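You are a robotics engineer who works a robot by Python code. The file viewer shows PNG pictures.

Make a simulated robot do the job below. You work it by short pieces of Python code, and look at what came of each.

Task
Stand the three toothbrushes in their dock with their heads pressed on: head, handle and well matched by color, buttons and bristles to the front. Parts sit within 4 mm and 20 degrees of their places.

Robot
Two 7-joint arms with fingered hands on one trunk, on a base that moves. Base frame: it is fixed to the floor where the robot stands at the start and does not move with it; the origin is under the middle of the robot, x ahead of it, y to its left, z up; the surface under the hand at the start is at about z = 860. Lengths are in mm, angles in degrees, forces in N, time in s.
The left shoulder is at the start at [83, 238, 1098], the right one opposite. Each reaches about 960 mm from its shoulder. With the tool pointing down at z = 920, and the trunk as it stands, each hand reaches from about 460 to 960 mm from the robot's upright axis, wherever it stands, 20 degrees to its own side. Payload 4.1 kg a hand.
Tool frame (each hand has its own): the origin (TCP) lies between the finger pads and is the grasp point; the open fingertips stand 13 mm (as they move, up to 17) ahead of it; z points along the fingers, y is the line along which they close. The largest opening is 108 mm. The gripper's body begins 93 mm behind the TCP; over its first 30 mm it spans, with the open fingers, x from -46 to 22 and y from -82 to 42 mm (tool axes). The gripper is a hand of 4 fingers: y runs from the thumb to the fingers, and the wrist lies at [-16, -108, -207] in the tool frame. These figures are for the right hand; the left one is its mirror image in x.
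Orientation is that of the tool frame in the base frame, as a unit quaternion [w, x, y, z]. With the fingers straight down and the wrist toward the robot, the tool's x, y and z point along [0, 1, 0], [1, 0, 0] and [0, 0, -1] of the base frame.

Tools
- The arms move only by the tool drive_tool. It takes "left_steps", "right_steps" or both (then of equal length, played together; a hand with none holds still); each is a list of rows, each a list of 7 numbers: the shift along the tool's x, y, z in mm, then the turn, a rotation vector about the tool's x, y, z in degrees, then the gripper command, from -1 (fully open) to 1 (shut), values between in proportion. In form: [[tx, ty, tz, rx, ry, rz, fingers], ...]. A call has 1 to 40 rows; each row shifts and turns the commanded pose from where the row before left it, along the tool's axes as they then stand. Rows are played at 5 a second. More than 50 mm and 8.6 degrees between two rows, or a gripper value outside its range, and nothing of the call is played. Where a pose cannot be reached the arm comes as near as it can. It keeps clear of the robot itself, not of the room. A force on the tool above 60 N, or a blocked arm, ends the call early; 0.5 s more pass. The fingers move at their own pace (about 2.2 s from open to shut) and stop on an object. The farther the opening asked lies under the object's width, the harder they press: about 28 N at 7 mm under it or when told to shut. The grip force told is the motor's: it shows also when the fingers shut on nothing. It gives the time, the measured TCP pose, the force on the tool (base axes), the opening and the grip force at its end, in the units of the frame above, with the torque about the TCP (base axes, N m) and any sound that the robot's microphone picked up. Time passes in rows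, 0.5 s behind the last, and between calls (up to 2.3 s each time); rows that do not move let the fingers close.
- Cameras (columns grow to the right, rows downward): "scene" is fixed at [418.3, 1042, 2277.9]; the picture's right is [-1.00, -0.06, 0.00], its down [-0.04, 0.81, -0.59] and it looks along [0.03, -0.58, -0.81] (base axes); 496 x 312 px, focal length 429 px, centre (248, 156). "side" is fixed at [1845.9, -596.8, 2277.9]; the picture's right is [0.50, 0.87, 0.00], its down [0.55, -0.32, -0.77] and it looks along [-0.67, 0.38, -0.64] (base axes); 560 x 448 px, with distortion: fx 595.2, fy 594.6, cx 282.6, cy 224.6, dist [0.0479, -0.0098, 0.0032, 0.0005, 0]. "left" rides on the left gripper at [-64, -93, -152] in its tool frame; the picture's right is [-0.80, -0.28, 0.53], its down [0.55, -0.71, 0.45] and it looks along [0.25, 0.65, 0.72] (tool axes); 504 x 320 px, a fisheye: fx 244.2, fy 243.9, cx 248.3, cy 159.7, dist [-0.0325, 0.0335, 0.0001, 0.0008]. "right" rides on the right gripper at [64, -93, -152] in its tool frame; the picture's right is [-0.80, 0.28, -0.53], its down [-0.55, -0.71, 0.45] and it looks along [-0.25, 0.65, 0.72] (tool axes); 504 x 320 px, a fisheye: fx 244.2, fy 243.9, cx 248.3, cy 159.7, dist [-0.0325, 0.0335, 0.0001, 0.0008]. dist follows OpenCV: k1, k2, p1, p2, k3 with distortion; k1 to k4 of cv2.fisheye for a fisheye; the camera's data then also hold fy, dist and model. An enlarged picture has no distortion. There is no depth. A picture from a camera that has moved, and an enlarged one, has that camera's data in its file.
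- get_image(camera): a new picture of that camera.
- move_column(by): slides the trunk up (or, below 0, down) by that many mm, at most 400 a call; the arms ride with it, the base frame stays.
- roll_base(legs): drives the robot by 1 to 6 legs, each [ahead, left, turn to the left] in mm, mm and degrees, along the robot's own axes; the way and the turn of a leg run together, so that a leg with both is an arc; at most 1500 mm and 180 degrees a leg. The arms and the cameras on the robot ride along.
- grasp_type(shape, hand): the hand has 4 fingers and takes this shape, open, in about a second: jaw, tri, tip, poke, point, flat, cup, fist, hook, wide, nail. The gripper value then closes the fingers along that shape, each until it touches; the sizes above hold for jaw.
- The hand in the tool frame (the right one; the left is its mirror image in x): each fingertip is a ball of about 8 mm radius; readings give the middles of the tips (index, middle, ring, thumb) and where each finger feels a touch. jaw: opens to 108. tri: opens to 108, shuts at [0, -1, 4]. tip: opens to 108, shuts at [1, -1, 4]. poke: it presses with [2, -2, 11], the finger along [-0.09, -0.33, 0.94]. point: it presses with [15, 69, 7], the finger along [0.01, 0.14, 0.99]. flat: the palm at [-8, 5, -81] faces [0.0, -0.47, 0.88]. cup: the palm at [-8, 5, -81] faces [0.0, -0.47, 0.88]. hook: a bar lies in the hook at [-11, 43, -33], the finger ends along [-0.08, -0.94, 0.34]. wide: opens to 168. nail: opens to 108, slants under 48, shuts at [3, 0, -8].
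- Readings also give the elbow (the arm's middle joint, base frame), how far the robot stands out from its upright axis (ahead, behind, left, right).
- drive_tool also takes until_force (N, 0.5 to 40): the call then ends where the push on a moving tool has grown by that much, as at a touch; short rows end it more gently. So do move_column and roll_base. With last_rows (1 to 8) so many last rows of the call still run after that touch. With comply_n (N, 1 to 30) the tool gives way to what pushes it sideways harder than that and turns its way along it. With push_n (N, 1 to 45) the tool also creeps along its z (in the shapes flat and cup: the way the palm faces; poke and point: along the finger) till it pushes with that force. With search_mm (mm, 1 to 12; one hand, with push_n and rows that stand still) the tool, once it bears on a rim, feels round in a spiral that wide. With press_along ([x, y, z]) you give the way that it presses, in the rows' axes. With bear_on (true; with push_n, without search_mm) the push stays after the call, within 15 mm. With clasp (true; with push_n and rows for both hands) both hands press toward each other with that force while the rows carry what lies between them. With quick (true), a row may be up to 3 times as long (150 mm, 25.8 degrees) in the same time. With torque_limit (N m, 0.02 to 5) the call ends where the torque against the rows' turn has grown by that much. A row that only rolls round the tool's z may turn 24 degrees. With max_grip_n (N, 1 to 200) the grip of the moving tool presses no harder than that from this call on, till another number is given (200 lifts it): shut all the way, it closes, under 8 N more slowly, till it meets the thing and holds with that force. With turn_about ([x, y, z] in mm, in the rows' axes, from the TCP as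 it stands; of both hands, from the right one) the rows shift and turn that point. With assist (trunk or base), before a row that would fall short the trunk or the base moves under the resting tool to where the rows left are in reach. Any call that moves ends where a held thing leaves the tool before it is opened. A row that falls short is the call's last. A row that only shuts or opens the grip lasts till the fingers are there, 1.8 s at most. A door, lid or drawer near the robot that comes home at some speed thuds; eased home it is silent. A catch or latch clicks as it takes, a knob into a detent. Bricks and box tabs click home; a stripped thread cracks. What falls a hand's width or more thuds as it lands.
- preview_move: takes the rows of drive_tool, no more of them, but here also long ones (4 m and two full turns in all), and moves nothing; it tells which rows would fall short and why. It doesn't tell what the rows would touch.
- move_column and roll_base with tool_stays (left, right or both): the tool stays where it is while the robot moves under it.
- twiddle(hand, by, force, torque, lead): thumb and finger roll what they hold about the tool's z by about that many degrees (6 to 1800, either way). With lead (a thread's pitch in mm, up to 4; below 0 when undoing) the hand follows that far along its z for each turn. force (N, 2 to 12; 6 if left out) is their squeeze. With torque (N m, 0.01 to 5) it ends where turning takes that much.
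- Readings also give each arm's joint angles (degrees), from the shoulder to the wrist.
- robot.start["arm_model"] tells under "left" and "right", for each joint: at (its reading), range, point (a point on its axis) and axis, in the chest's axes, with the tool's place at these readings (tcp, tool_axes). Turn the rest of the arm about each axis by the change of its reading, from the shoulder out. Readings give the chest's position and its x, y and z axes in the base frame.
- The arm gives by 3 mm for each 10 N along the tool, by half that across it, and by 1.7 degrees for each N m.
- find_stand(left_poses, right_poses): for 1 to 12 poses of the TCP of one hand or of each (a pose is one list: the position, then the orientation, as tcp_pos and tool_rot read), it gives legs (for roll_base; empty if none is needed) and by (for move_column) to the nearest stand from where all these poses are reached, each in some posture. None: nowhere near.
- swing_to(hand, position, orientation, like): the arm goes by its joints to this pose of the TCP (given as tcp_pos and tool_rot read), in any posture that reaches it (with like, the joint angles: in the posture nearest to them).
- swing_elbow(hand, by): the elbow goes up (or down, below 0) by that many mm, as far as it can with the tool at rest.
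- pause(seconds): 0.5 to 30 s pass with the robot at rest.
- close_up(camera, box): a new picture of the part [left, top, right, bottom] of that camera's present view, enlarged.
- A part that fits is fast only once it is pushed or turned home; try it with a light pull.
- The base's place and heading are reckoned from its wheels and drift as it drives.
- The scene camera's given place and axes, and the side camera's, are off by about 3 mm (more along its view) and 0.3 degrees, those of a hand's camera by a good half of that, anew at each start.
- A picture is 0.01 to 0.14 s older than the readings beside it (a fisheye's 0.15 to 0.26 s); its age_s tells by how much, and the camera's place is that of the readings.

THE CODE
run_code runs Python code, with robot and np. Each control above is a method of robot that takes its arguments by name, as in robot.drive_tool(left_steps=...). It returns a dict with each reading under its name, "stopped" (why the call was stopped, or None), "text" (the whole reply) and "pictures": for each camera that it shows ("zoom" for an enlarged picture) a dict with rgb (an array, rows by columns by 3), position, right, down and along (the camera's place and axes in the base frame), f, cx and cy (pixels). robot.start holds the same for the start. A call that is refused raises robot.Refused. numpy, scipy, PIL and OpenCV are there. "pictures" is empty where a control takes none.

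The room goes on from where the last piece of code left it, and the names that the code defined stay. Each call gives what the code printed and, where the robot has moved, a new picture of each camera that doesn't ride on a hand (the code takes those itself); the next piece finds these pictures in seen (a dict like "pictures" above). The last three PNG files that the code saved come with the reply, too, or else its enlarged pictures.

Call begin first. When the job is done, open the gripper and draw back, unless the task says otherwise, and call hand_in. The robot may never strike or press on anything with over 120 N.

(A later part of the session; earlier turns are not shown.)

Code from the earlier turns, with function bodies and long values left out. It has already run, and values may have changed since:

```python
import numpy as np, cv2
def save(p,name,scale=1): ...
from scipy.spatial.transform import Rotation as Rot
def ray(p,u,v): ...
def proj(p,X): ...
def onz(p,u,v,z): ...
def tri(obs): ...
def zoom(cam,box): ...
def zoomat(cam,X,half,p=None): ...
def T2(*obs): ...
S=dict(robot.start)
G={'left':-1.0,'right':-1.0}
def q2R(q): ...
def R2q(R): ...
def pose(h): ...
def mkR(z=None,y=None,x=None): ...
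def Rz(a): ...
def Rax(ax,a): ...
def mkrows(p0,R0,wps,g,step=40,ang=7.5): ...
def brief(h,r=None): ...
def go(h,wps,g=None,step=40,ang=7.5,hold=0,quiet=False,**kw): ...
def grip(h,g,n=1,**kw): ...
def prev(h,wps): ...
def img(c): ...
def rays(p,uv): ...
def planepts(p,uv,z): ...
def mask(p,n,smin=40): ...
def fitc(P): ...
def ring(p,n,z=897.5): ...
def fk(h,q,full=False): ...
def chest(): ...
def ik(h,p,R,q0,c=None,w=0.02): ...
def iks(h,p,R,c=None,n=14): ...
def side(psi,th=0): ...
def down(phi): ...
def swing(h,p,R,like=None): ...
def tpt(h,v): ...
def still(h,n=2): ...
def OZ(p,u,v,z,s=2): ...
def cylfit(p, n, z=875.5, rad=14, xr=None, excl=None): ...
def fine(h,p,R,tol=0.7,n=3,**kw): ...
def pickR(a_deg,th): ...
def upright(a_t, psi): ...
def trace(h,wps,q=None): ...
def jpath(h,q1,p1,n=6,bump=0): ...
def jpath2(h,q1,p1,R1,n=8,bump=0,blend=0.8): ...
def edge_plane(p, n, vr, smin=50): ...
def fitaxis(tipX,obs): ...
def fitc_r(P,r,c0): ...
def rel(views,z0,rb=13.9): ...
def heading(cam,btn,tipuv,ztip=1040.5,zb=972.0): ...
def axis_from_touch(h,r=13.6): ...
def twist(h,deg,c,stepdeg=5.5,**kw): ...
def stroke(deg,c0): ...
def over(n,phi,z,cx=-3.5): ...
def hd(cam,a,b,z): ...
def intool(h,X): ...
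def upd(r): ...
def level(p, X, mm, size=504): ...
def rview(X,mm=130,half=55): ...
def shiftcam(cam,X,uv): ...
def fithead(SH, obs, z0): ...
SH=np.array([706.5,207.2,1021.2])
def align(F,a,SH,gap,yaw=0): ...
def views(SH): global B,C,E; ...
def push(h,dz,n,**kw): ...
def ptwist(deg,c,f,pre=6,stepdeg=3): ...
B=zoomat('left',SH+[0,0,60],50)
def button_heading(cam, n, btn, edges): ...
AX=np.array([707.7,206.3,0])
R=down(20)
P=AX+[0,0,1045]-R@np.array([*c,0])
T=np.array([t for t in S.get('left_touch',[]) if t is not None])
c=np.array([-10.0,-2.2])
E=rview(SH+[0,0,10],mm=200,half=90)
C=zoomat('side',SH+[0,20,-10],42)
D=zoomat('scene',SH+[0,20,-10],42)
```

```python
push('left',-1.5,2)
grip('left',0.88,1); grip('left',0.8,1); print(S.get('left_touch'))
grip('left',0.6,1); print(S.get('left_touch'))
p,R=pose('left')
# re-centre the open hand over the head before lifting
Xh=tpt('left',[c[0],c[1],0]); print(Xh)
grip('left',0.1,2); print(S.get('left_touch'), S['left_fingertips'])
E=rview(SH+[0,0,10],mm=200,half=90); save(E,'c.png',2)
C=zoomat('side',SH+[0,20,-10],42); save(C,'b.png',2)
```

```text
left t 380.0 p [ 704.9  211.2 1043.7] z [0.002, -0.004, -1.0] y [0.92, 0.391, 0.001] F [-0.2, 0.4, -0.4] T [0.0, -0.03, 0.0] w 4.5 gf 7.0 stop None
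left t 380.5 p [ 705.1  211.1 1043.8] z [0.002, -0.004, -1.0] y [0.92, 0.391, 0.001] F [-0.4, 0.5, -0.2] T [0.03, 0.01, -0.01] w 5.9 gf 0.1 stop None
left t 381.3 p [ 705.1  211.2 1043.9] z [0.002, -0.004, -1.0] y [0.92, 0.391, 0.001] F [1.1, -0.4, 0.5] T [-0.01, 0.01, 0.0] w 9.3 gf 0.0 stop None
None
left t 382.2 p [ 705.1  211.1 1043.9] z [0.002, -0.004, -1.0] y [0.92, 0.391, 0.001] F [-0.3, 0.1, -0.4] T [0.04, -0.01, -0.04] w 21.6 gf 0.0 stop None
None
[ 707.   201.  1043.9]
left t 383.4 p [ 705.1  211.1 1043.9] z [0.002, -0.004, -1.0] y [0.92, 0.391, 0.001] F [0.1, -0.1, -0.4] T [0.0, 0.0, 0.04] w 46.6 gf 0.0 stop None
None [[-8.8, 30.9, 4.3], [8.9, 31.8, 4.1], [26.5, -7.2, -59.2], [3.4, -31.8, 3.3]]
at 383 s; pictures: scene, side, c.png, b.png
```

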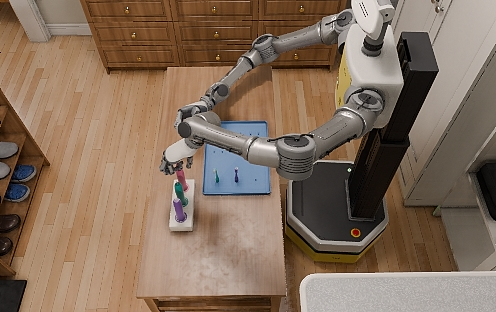

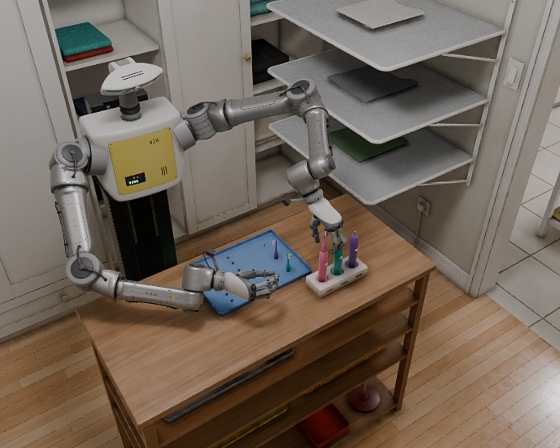

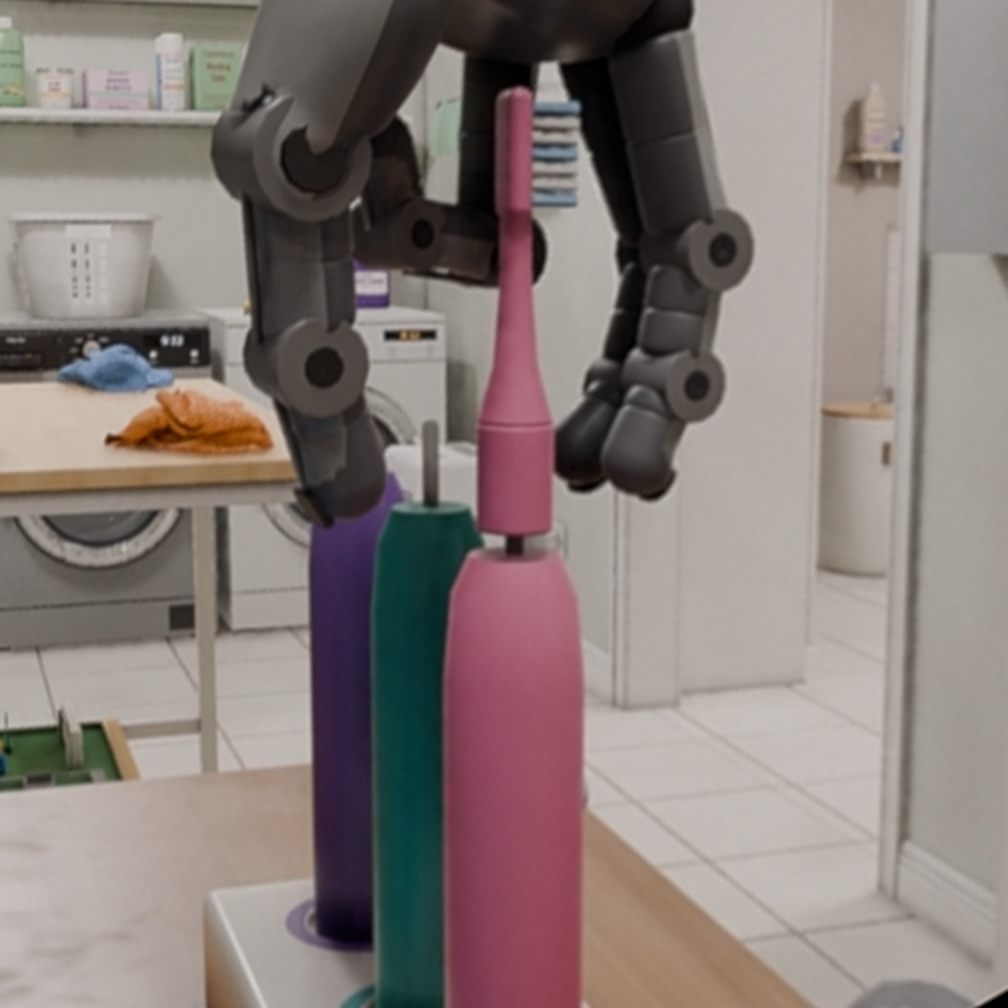

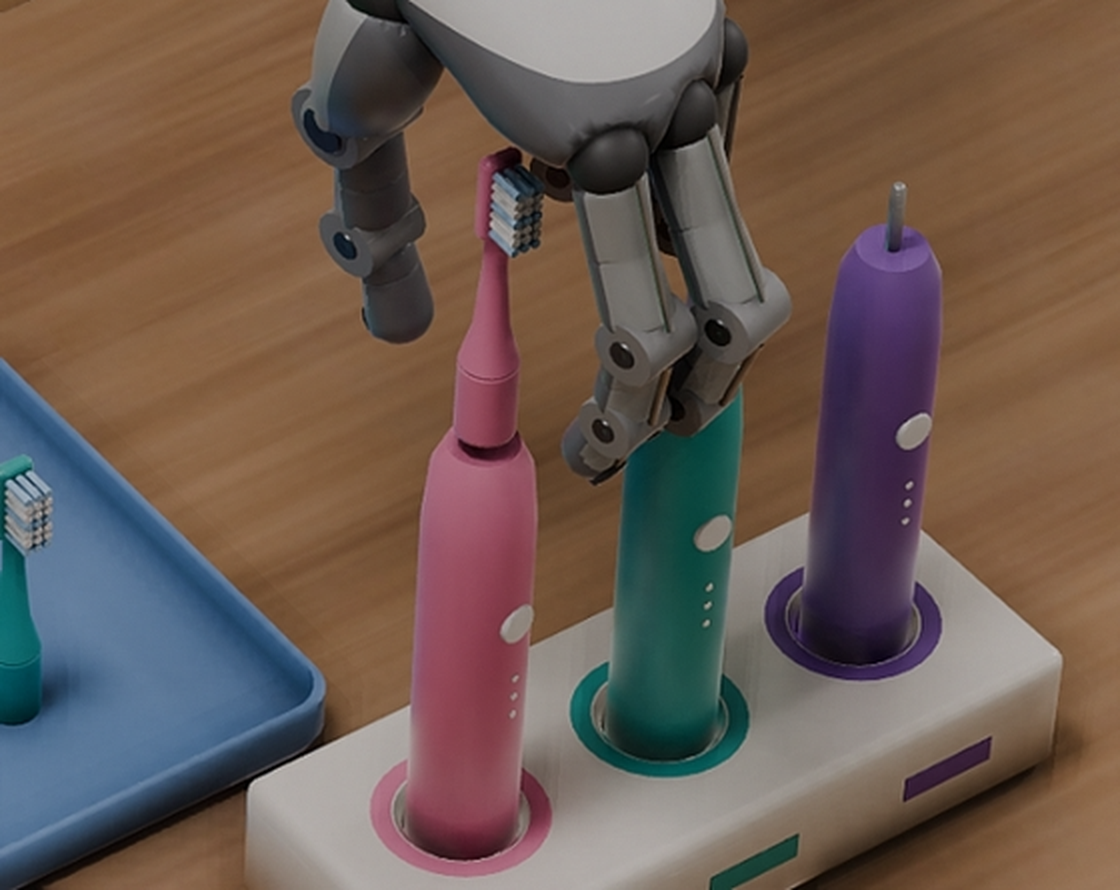

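```python
p,R=pose('left')
go('left',[(p+[0,0,105],R)],step=15,until_force=5)
E=rview(SH+[0,0,50],mm=120); save(E,'c.png',2)
C=zoomat('side',SH+[0,0,15],36); save(C,'b.png',2)
D=zoomat('scene',SH+[0,0,40],30); save(D,'a.png',2)
```

```text
left t 388.1 p [ 704.8  211.6 1147.6] z [0.005, -0.003, -1.0] y [0.922, 0.388, 0.003] F [-0.3, 0.2, -0.7] T [-0.02, 0.0, -0.02] w 46.6 gf 0.0 stop None
at 388 s; pictures: scene, side, c.png, b.png, a.png
```

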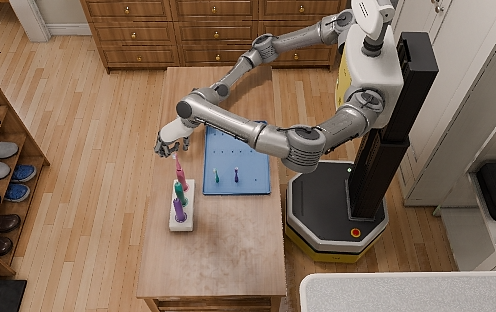

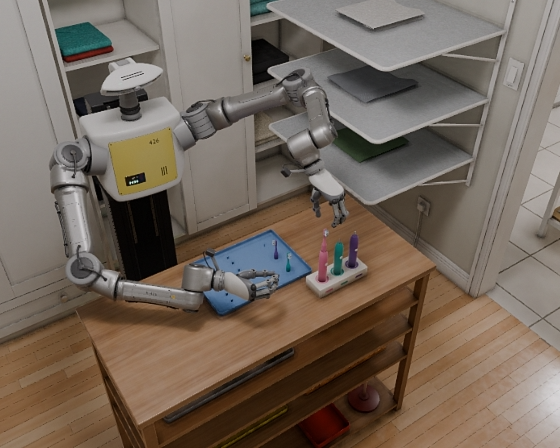

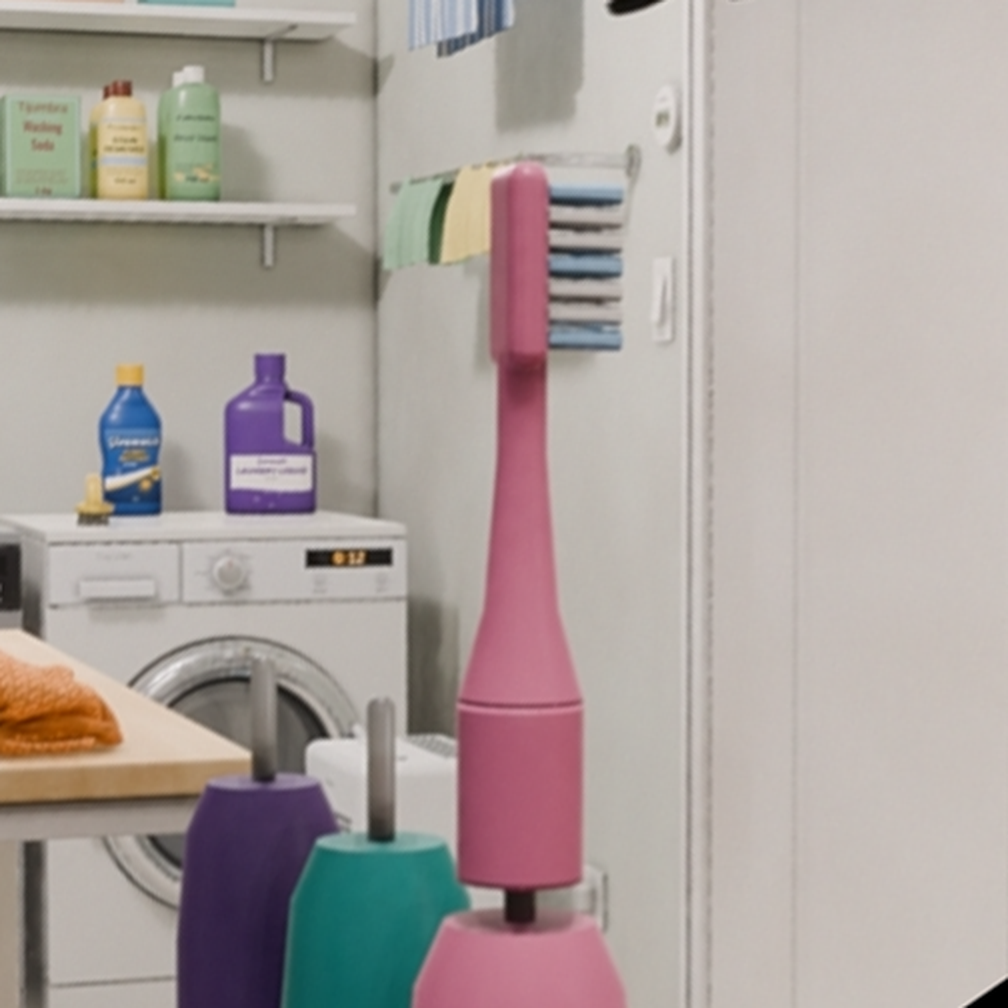

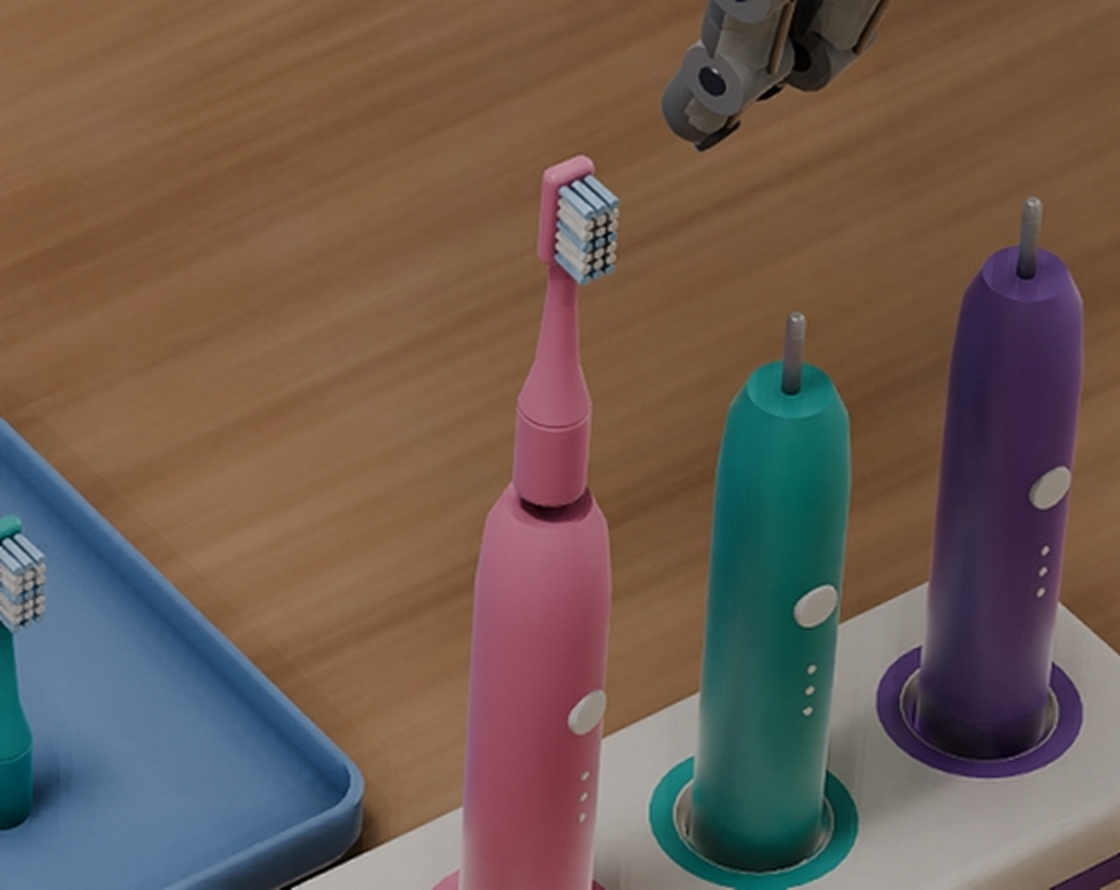

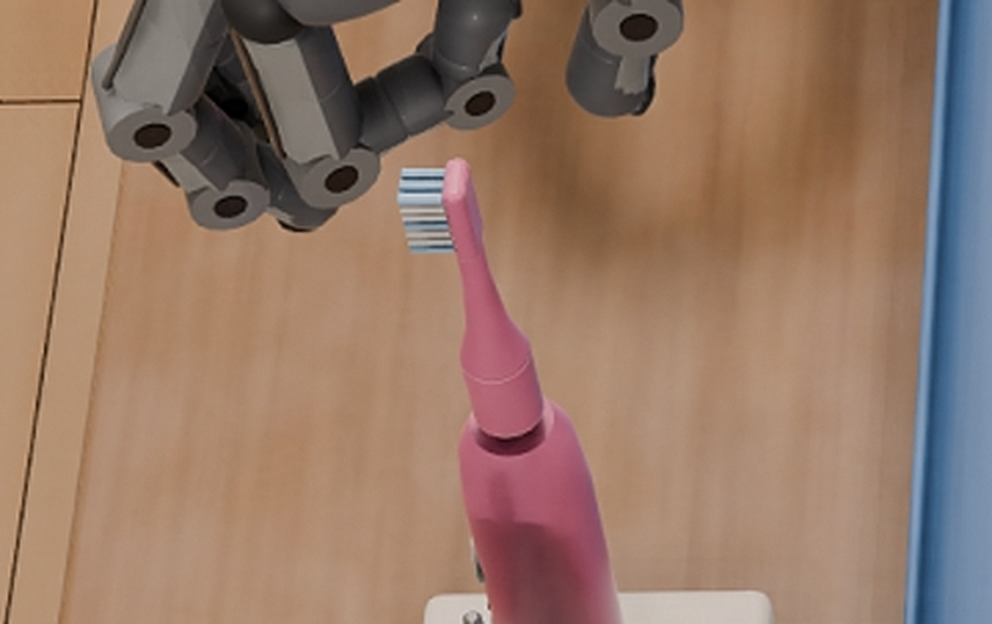

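```python
print('bristles scene',hd(D,(444,172),(400,171),1106), hd(D,(453,250),(411,251),1090))
print('bristles side',hd(C,(560,190),(585,215),1106), hd(C,(589,178),(615,202),1106))
print('btn pink',heading(C,(587,712),(552,508),ztip=1021.2),'teal',heading(C,(816,606),(796,318)),'purple',heading(C,(1050,488),(1033,203)))
print('top scene',OZ(D,457,176,1109),'top side',OZ(C,567,165,1109))
print('shoulder scene',OZ(D,509,427,1021.2),'side',OZ(C,552,501,1021.2))
r=upd(robot.grasp_type(shape='poke',hand='left')); print(r['text'])
```

```text
bristles scene (1.6, 9.0) (4.8, 8.6)
bristles side (0.8, 8.8) (2.9, 8.7)
btn pink (6.5, np.float64(975.3)) teal (1.2, np.float64(971.7)) purple (2.7, np.float64(971.8))
top scene [ 708.   206.9 1109. ] top side [ 704.1  206.1 1109. ]
shoulder scene [ 708.5  209.4 1021.2] side [ 706.   206.  1021.2]
time: 389.7
left_tcp_pos: [705.2, 211.7, 1147.4]
left_tool_rot: [0.002, 0.552, 0.834, -0.001]
left_contact_force: [-0.8, 0.3, 0.2]
left_torque: [0.01, -0.01, 0.0]
left_gripper_width: 0.1
left_finger_force: 0.0
left_shape: poke
left_fingertips: [[-1.9, 3.7, 2.8], [10.0, -3.8, -48.2], [26.9, -7.1, -53.6], [-7.0, 1.3, -42.1]]
left_joint angles: [108.7, 75.9, -99.4, 83.8, -95.4, 66.5, -124.7]
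left_elbow: [304.6, 354.2, 1374.1]
right_tcp_pos: [712.8, 20.6, 1005.2]
right_tool_rot: [-0.468, 0.528, 0.53, 0.471]
right_contact_force: [-0.5, 0.1, 0.9]
right_torque: [0.0, 0.03, -0.01]
right_gripper_width: 6.9
right_finger_force: 0.1
right_shape: jaw
right_fingertips: [[8.5, 10.2, 4.5], [-10.2, 9.0, 4.0], [-26.7, 10.7, 0.1], [0.7, -10.8, 2.5]]
right_joint angles: [56.4, 23.6, -62.1, 71.5, -69.4, -1.2, -144.3]
right_elbow: [417.1, -465.9, 1013.7]
trunk travel left (down, up): [-700.0, 240.0]
robot x, y, heading: [-3.4, -156.3, 0.2]
stands out: [767.0, 289.0, 590.0, 387.0]
chest position: [6.9, -153.0, 1192.9]
chest axes: [[1.0, -0.0006, -0.0046], [0.0006, 1.0, -0.0013], [0.0046, 0.0013, 1.0]]
at 390 s; pictures: scene, side
```

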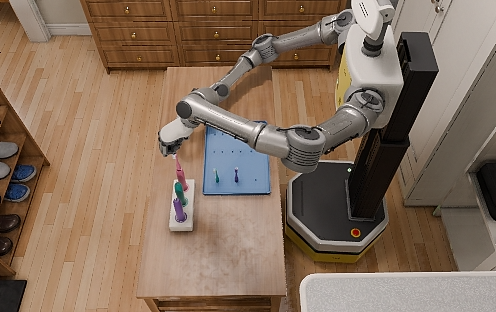

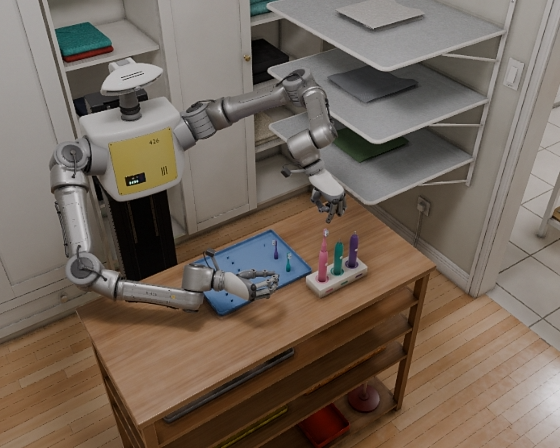

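```python
def ball(h='left'): return tpt(h,S[h+'_fingertips'][0])
def tipto(X,R=None,**kw):
    p,R0=pose('left'); R=R0 if R is None else R
    return go('left',[(np.array(X)-R@np.array(S['left_fingertips'][0]),R)],**kw)
G['left']=1.0
grip('left',1.0,1,max_grip_n=200); print(S['left_fingertips'])
Rp=down(20)
tipto([708.8,206.5,1109.5+8+8],Rp,step=8,hold=2,until_force=3)
print(ball())
def tviews(X):
    global E,B,C
    E=rview(X,mm=70,half=35); save(E,'c.png',2)
    B=zoomat('left',tpt('left',[0,0,15]),35); save(B,'a.png',2)
    C=zoomat('side',X,18); save(C,'b.png',2)
tviews(SH+[0,0,92])
```

```text
left t 390.2 p [ 705.3  211.8 1147.3] z [0.002, -0.004, -1.0] y [0.92, 0.391, 0.001] F [0.1, -0.7, 0.1] T [0.02, 0.03, 0.0] w 0.1 gf 0.1 stop None
[[-2.6, -0.4, 2.2], [9.6, -4.1, -49.4], [26.4, -6.9, -59.0], [-6.0, -3.3, -45.2]]
left t 391.6 p [ 706.3  208.  1128.9] z [0.007, -0.005, -1.0] y [0.94, 0.341, 0.005] F [0.3, -0.4, 0.3] T [0.02, 0.01, -0.01] w 0.1 gf 0.1 stop None
[ 707.2  204.7 1126. ]
at 392 s; pictures: scene, side, c.png, a.png, b.png
```

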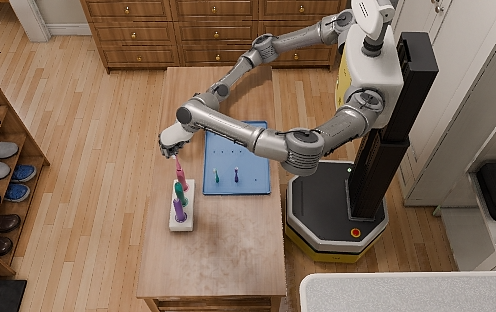

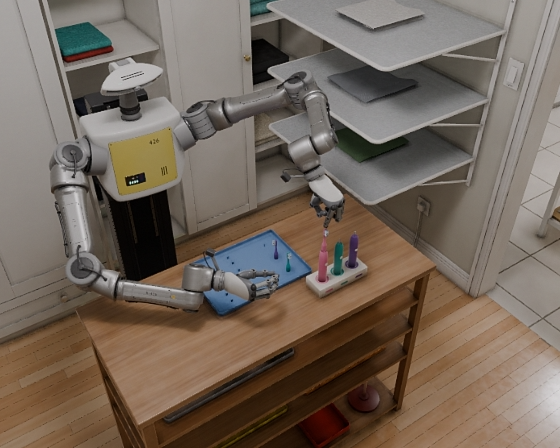

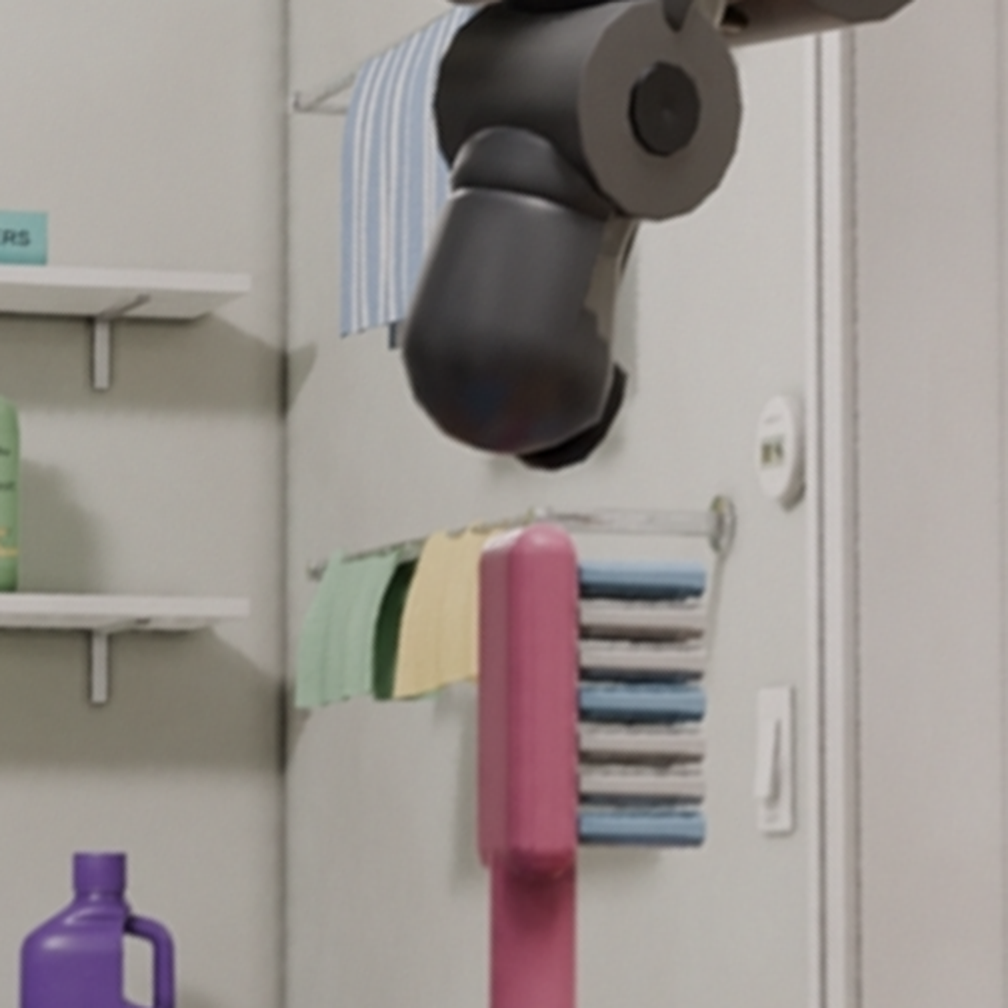

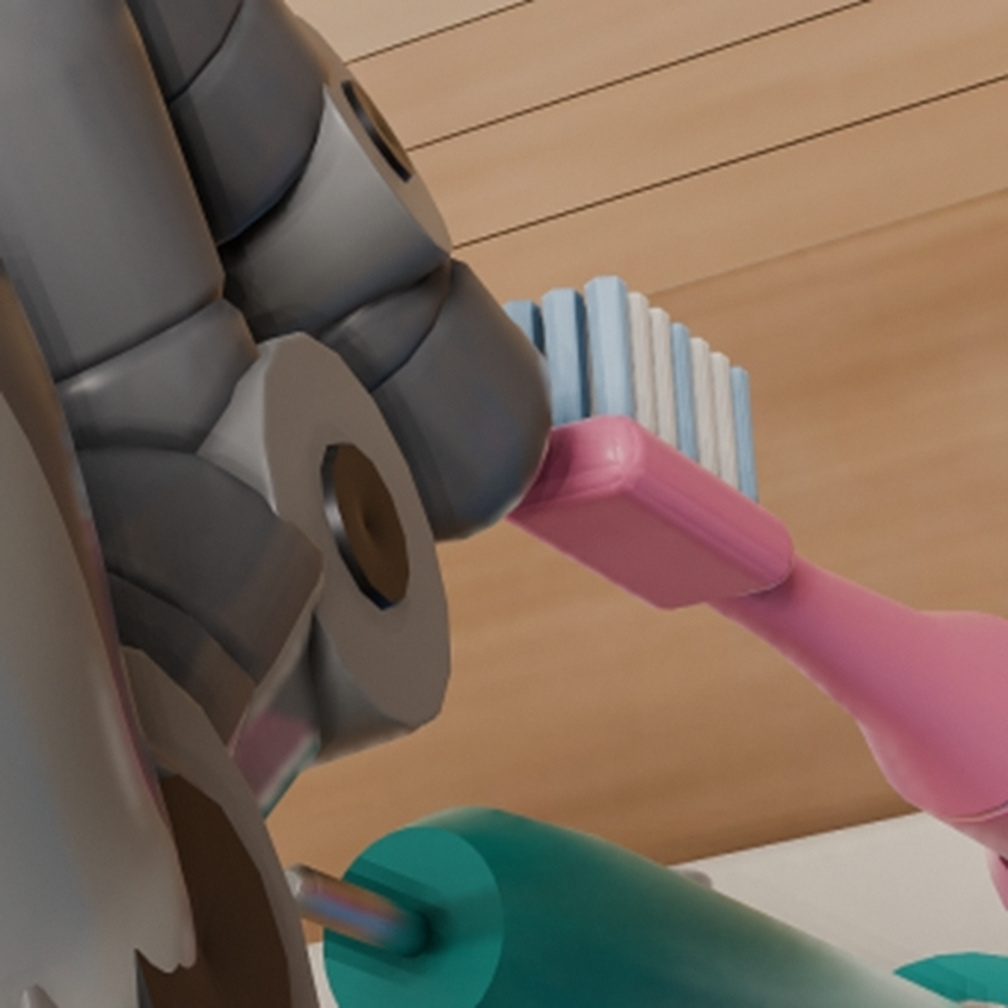

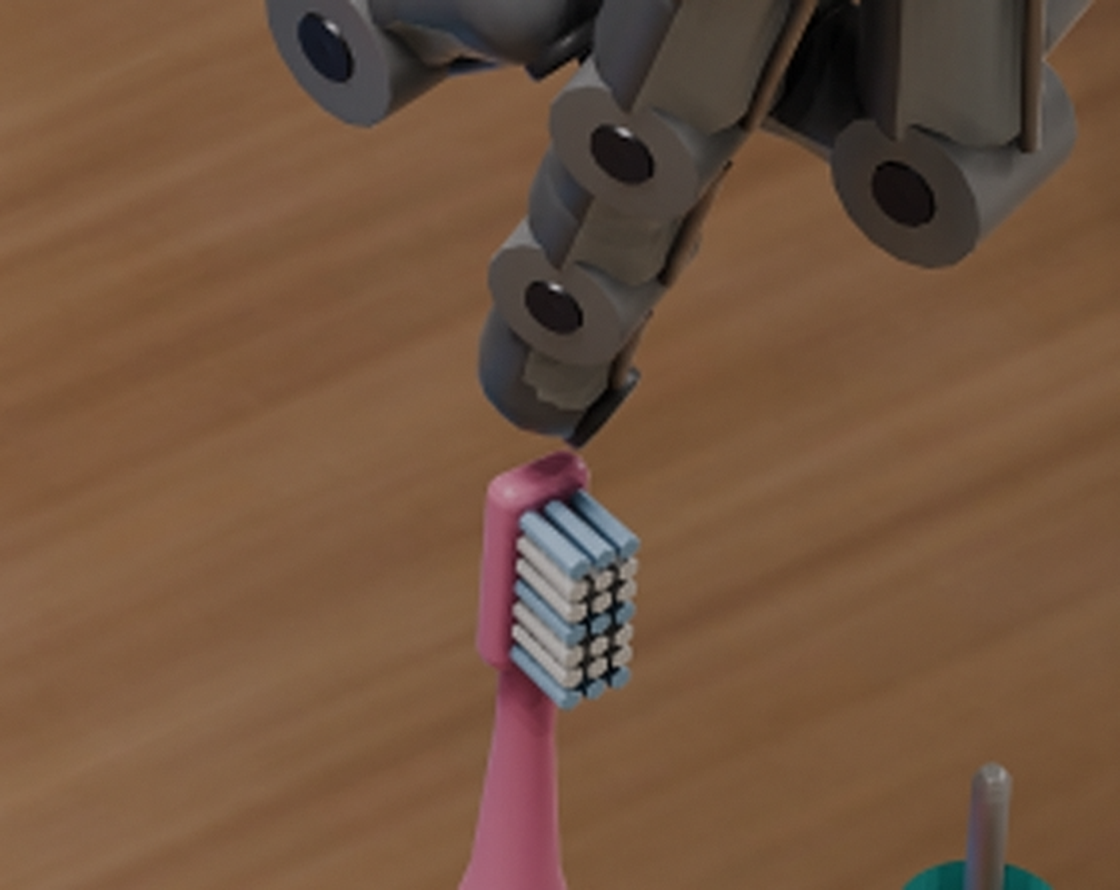

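```python
fd=np.array([0.09,-0.33,0.94]); fd/=np.linalg.norm(fd)
def pokeR(phi):
    R=down(phi); v=R@fd; ax=np.cross(v,[0,0,-1.]); 
    return Rot.from_rotvec(ax/np.linalg.norm(ax)*np.arcsin(np.linalg.norm(ax))).as_matrix()@R
Rp=pokeR(15); print(Rp@fd)
b=ball()
tipto(b+[0,0,10],step=8)
tipto([708.5,205,1136],Rp,step=8,ang=4,hold=2)
tipto([708.5,205,1126],Rp,step=4,hold=2,until_force=3)
print(ball(),S['left_fingertips'],S['left_joint angles'])
tviews(SH+[0,0,92])
D=zoomat('scene',SH+[0,0,92],18); save(D,'a.png',2)
```

```text
[-0.  0. -1.]
left t 392.4 p [ 705.5  208.8 1138.9] z [0.008, -0.003, -1.0] y [0.939, 0.344, 0.006] F [1.1, -0.1, 0.0] T [-0.01, 0.01, 0.01] w 0.1 gf 0.1 stop None
left t 394.0 p [ 708.5  207.9 1137.7] z [0.335, -0.001, -0.942] y [0.911, 0.256, 0.323] F [-0.7, 0.0, 0.0] T [-0.02, 0.02, 0.01] w 0.1 gf 0.1 stop None
left t 395.2 p [ 708.2  208.2 1130.5] z [0.34, -0.004, -0.94] y [0.909, 0.256, 0.328] F [0.3, 0.2, -0.6] T [0.01, -0.02, -0.03] w 0.1 gf 0.2 stop None
[ 709.7  204.8 1128. ] [[-3.4, -0.3, 2.9], [9.6, -4.1, -49.4], [26.4, -6.9, -59.0], [-6.0, -3.3, -45.2]] [105.3, 84.0, -98.6, 101.2, -119.0, 49.9, -107.7]
at 395 s; pictures: scene, side, c.png, b.png, a.png
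```

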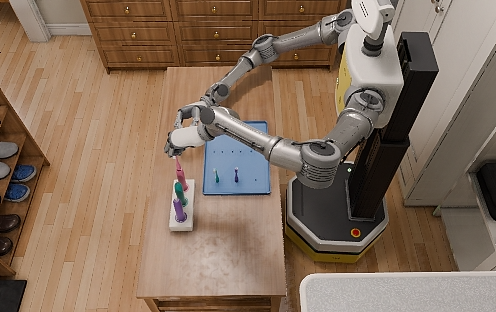

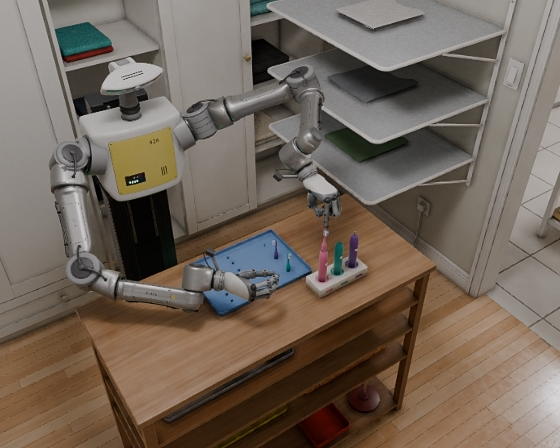

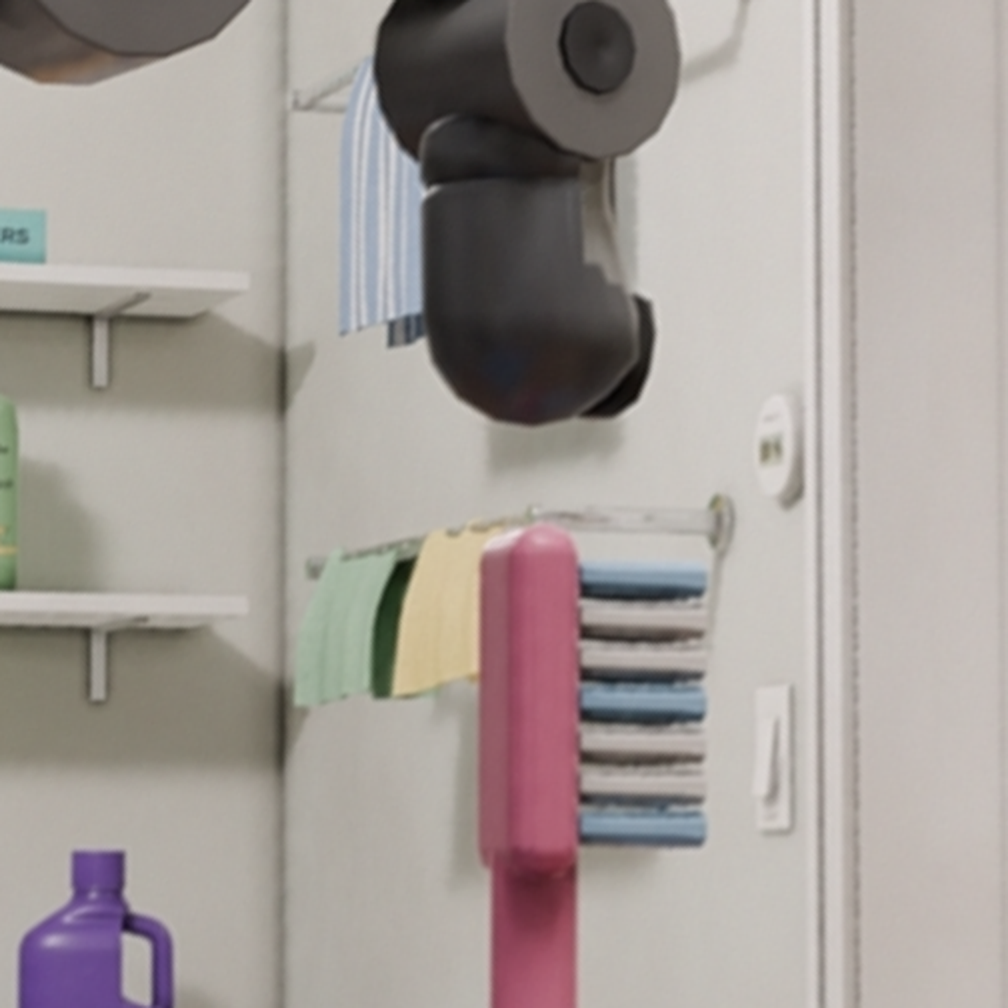

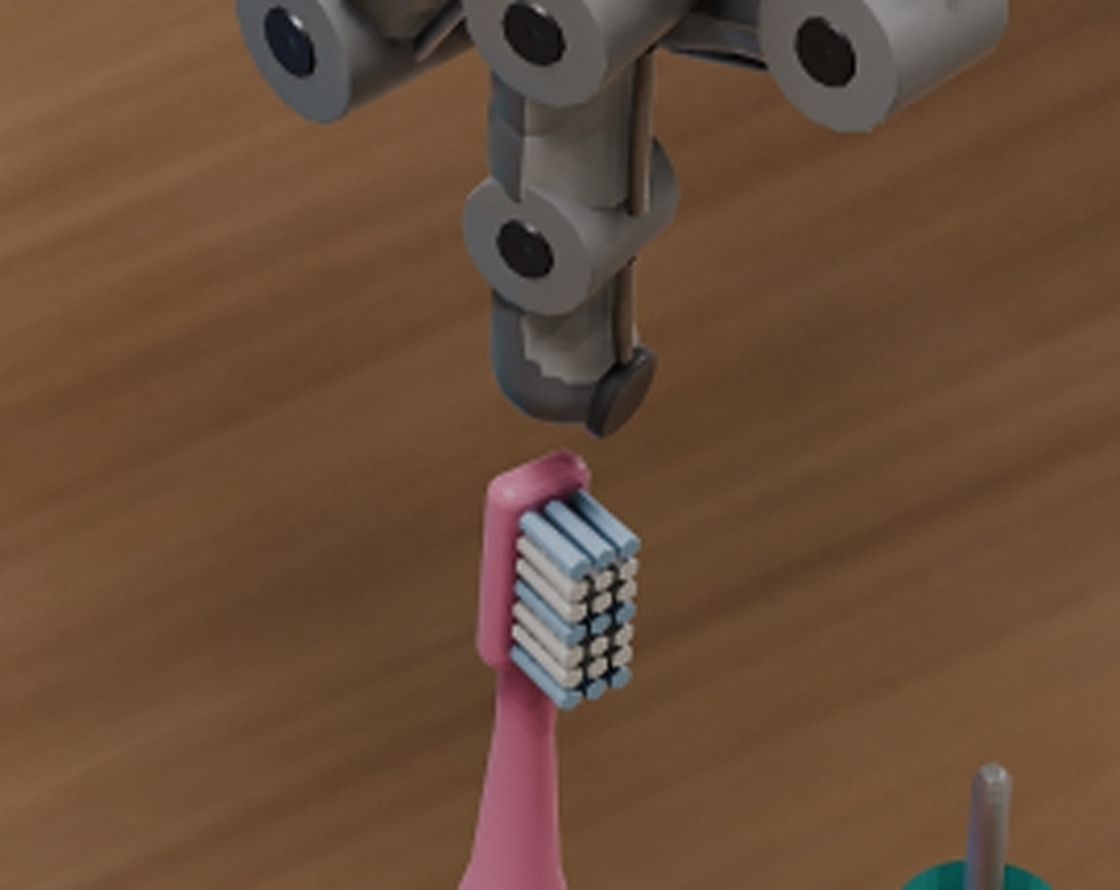

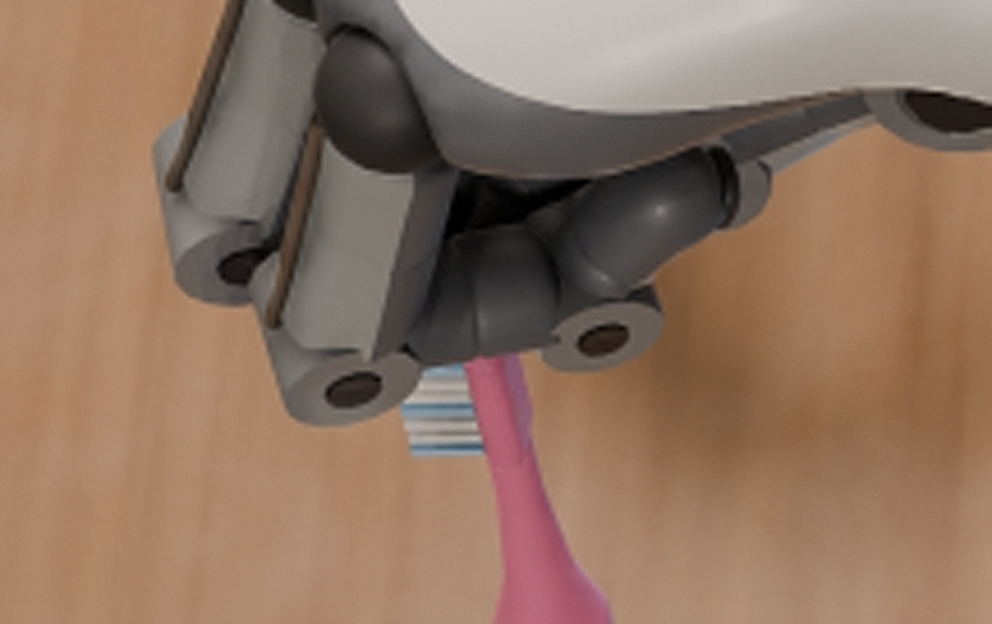

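```python
b=ball(); tgt=b+[0.4,-2.5,-4]
tipto(tgt,Rp,step=2,hold=2,until_force=3); print(ball())
b=ball()
r=tipto([tgt[0],tgt[1],b[2]-8],Rp,step=1,until_force=2); print(ball(),S.get('left_touch'),S['left_fingertips'][0])
tviews(SH+[0,0,92])
```

```text
left t 396.4 p [ 706.9  206.5 1125.7] z [0.34, -0.004, -0.94] y [0.909, 0.256, 0.328] F [1.0, -0.2, -0.7] T [0.01, 0.03, 0.01] w 0.1 gf 0.1 stop None
[ 708.4  203.1 1123.2]
left t 398.6 p [ 709.4  206.1 1121.1] z [0.344, -0.001, -0.939] y [0.907, 0.259, 0.332] F [0.2, 0.2, 1.8] T [0.02, -0.01, -0.03] w 0.1 gf 0.1 stop stopped in row 8 (left hand): the force on the tool changed by as much as was asked; the commanded pose now lies on the row's line, as far along as the tool got
   ['left_touch: [[-1.8, -2.6, 8.6], -, -, -]']
[ 711.   202.7 1118.6] [[-1.8, -2.6, 8.6], None, None, None] [-3.4, -0.3, 2.9]
at 399 s; pictures: scene, side, c.png, a.png, b.png
```

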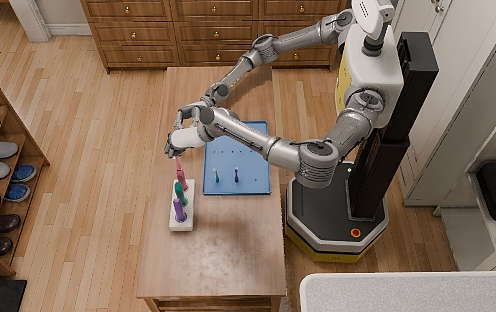

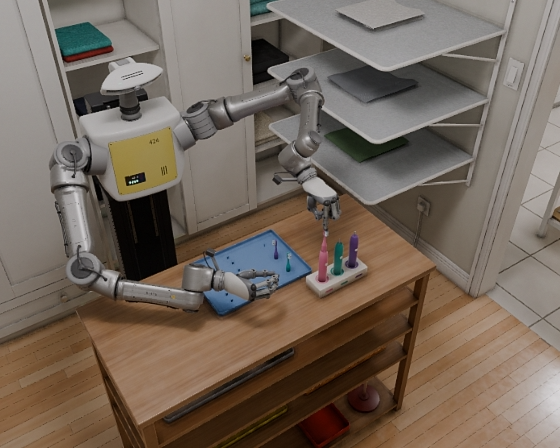

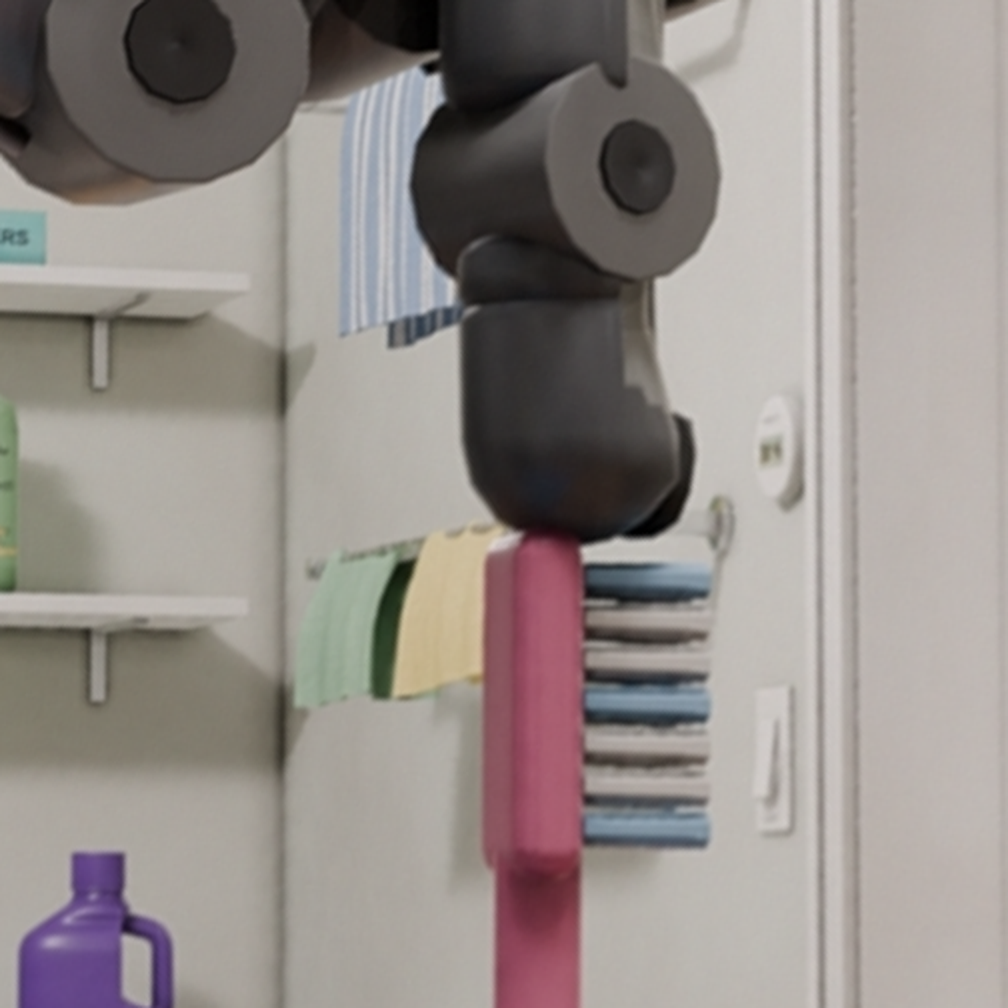

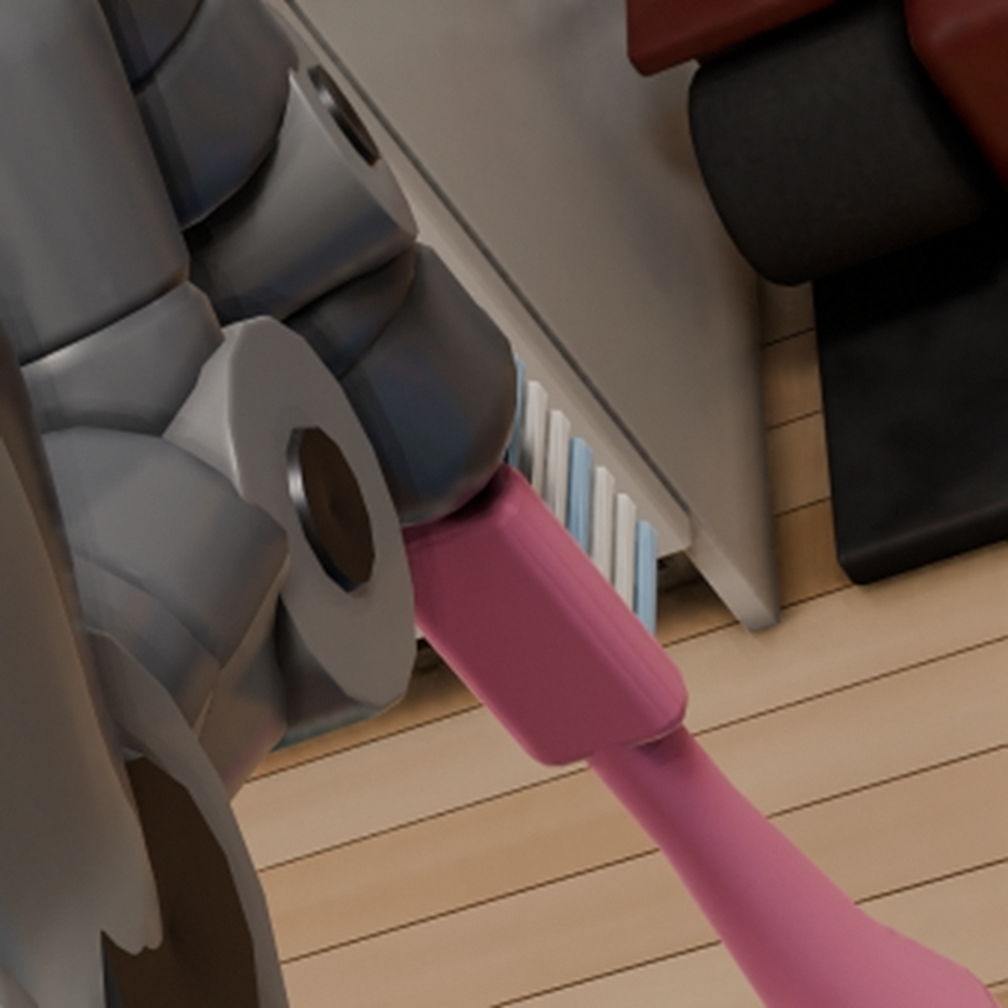

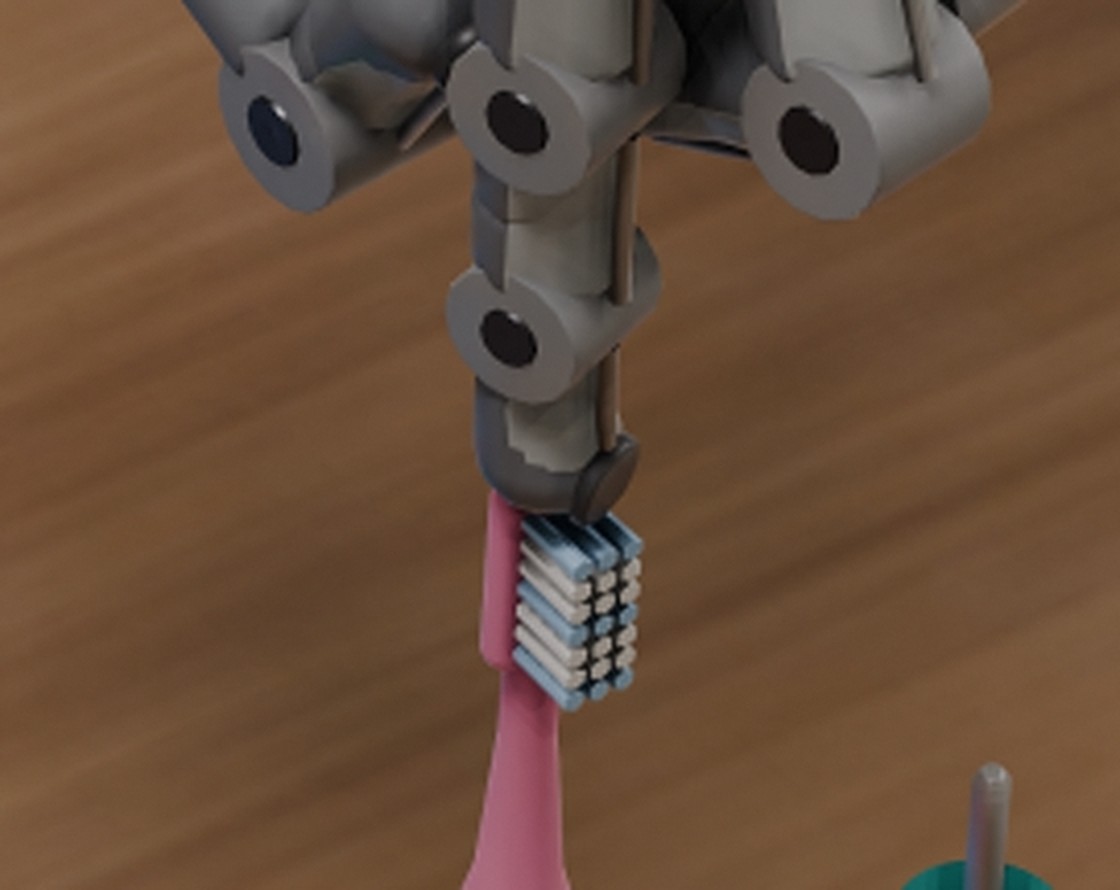

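```python
def tdir():
    t=S.get('left_touch')
    if not t or t[0] is None: return None
    p,R=pose('left'); v=R@(np.array(t[0])-np.array(S['left_fingertips'][0])); return np.round(v,1)
b=ball()
tipto(b+[0,0,4],Rp,step=2,hold=1,quiet=True)
tipto([708.6,203.2,1122.5],Rp,step=2,hold=1); print(ball())
b=ball()
r=tipto([708.2,203.2,b[2]-8],Rp,step=1,until_force=2); print(ball(),tdir())
tviews(SH+[0,0,92])
```

```text
left t 400.5 p [ 705.   206.2 1125.1] z [0.344, -0.001, -0.939] y [0.907, 0.259, 0.332] F [0.7, -1.0, -0.3] T [0.01, -0.01, 0.0] w 0.1 gf 0.0 stop None
[ 708.   203.9 1122.5]
left t 402.3 p [ 705.   204.4 1122.1] z [0.344, -0.001, -0.939] y [0.907, 0.259, 0.332] F [-0.4, 0.5, 0.9] T [0.0, -0.01, -0.02] w 0.1 gf 0.1 stop stopped in row 7 (left hand): the force on the tool changed by as much as was asked; the commanded pose now lies on the row's line, as far along as the tool got
   ['left_touch: [[-2.3, 0.2, 9.9], -, -, -]']
[ 709.4  203.6 1119.5] [-0.2 -1.4 -6.4]
at 403 s; pictures: scene, side, c.png, a.png, b.png
```

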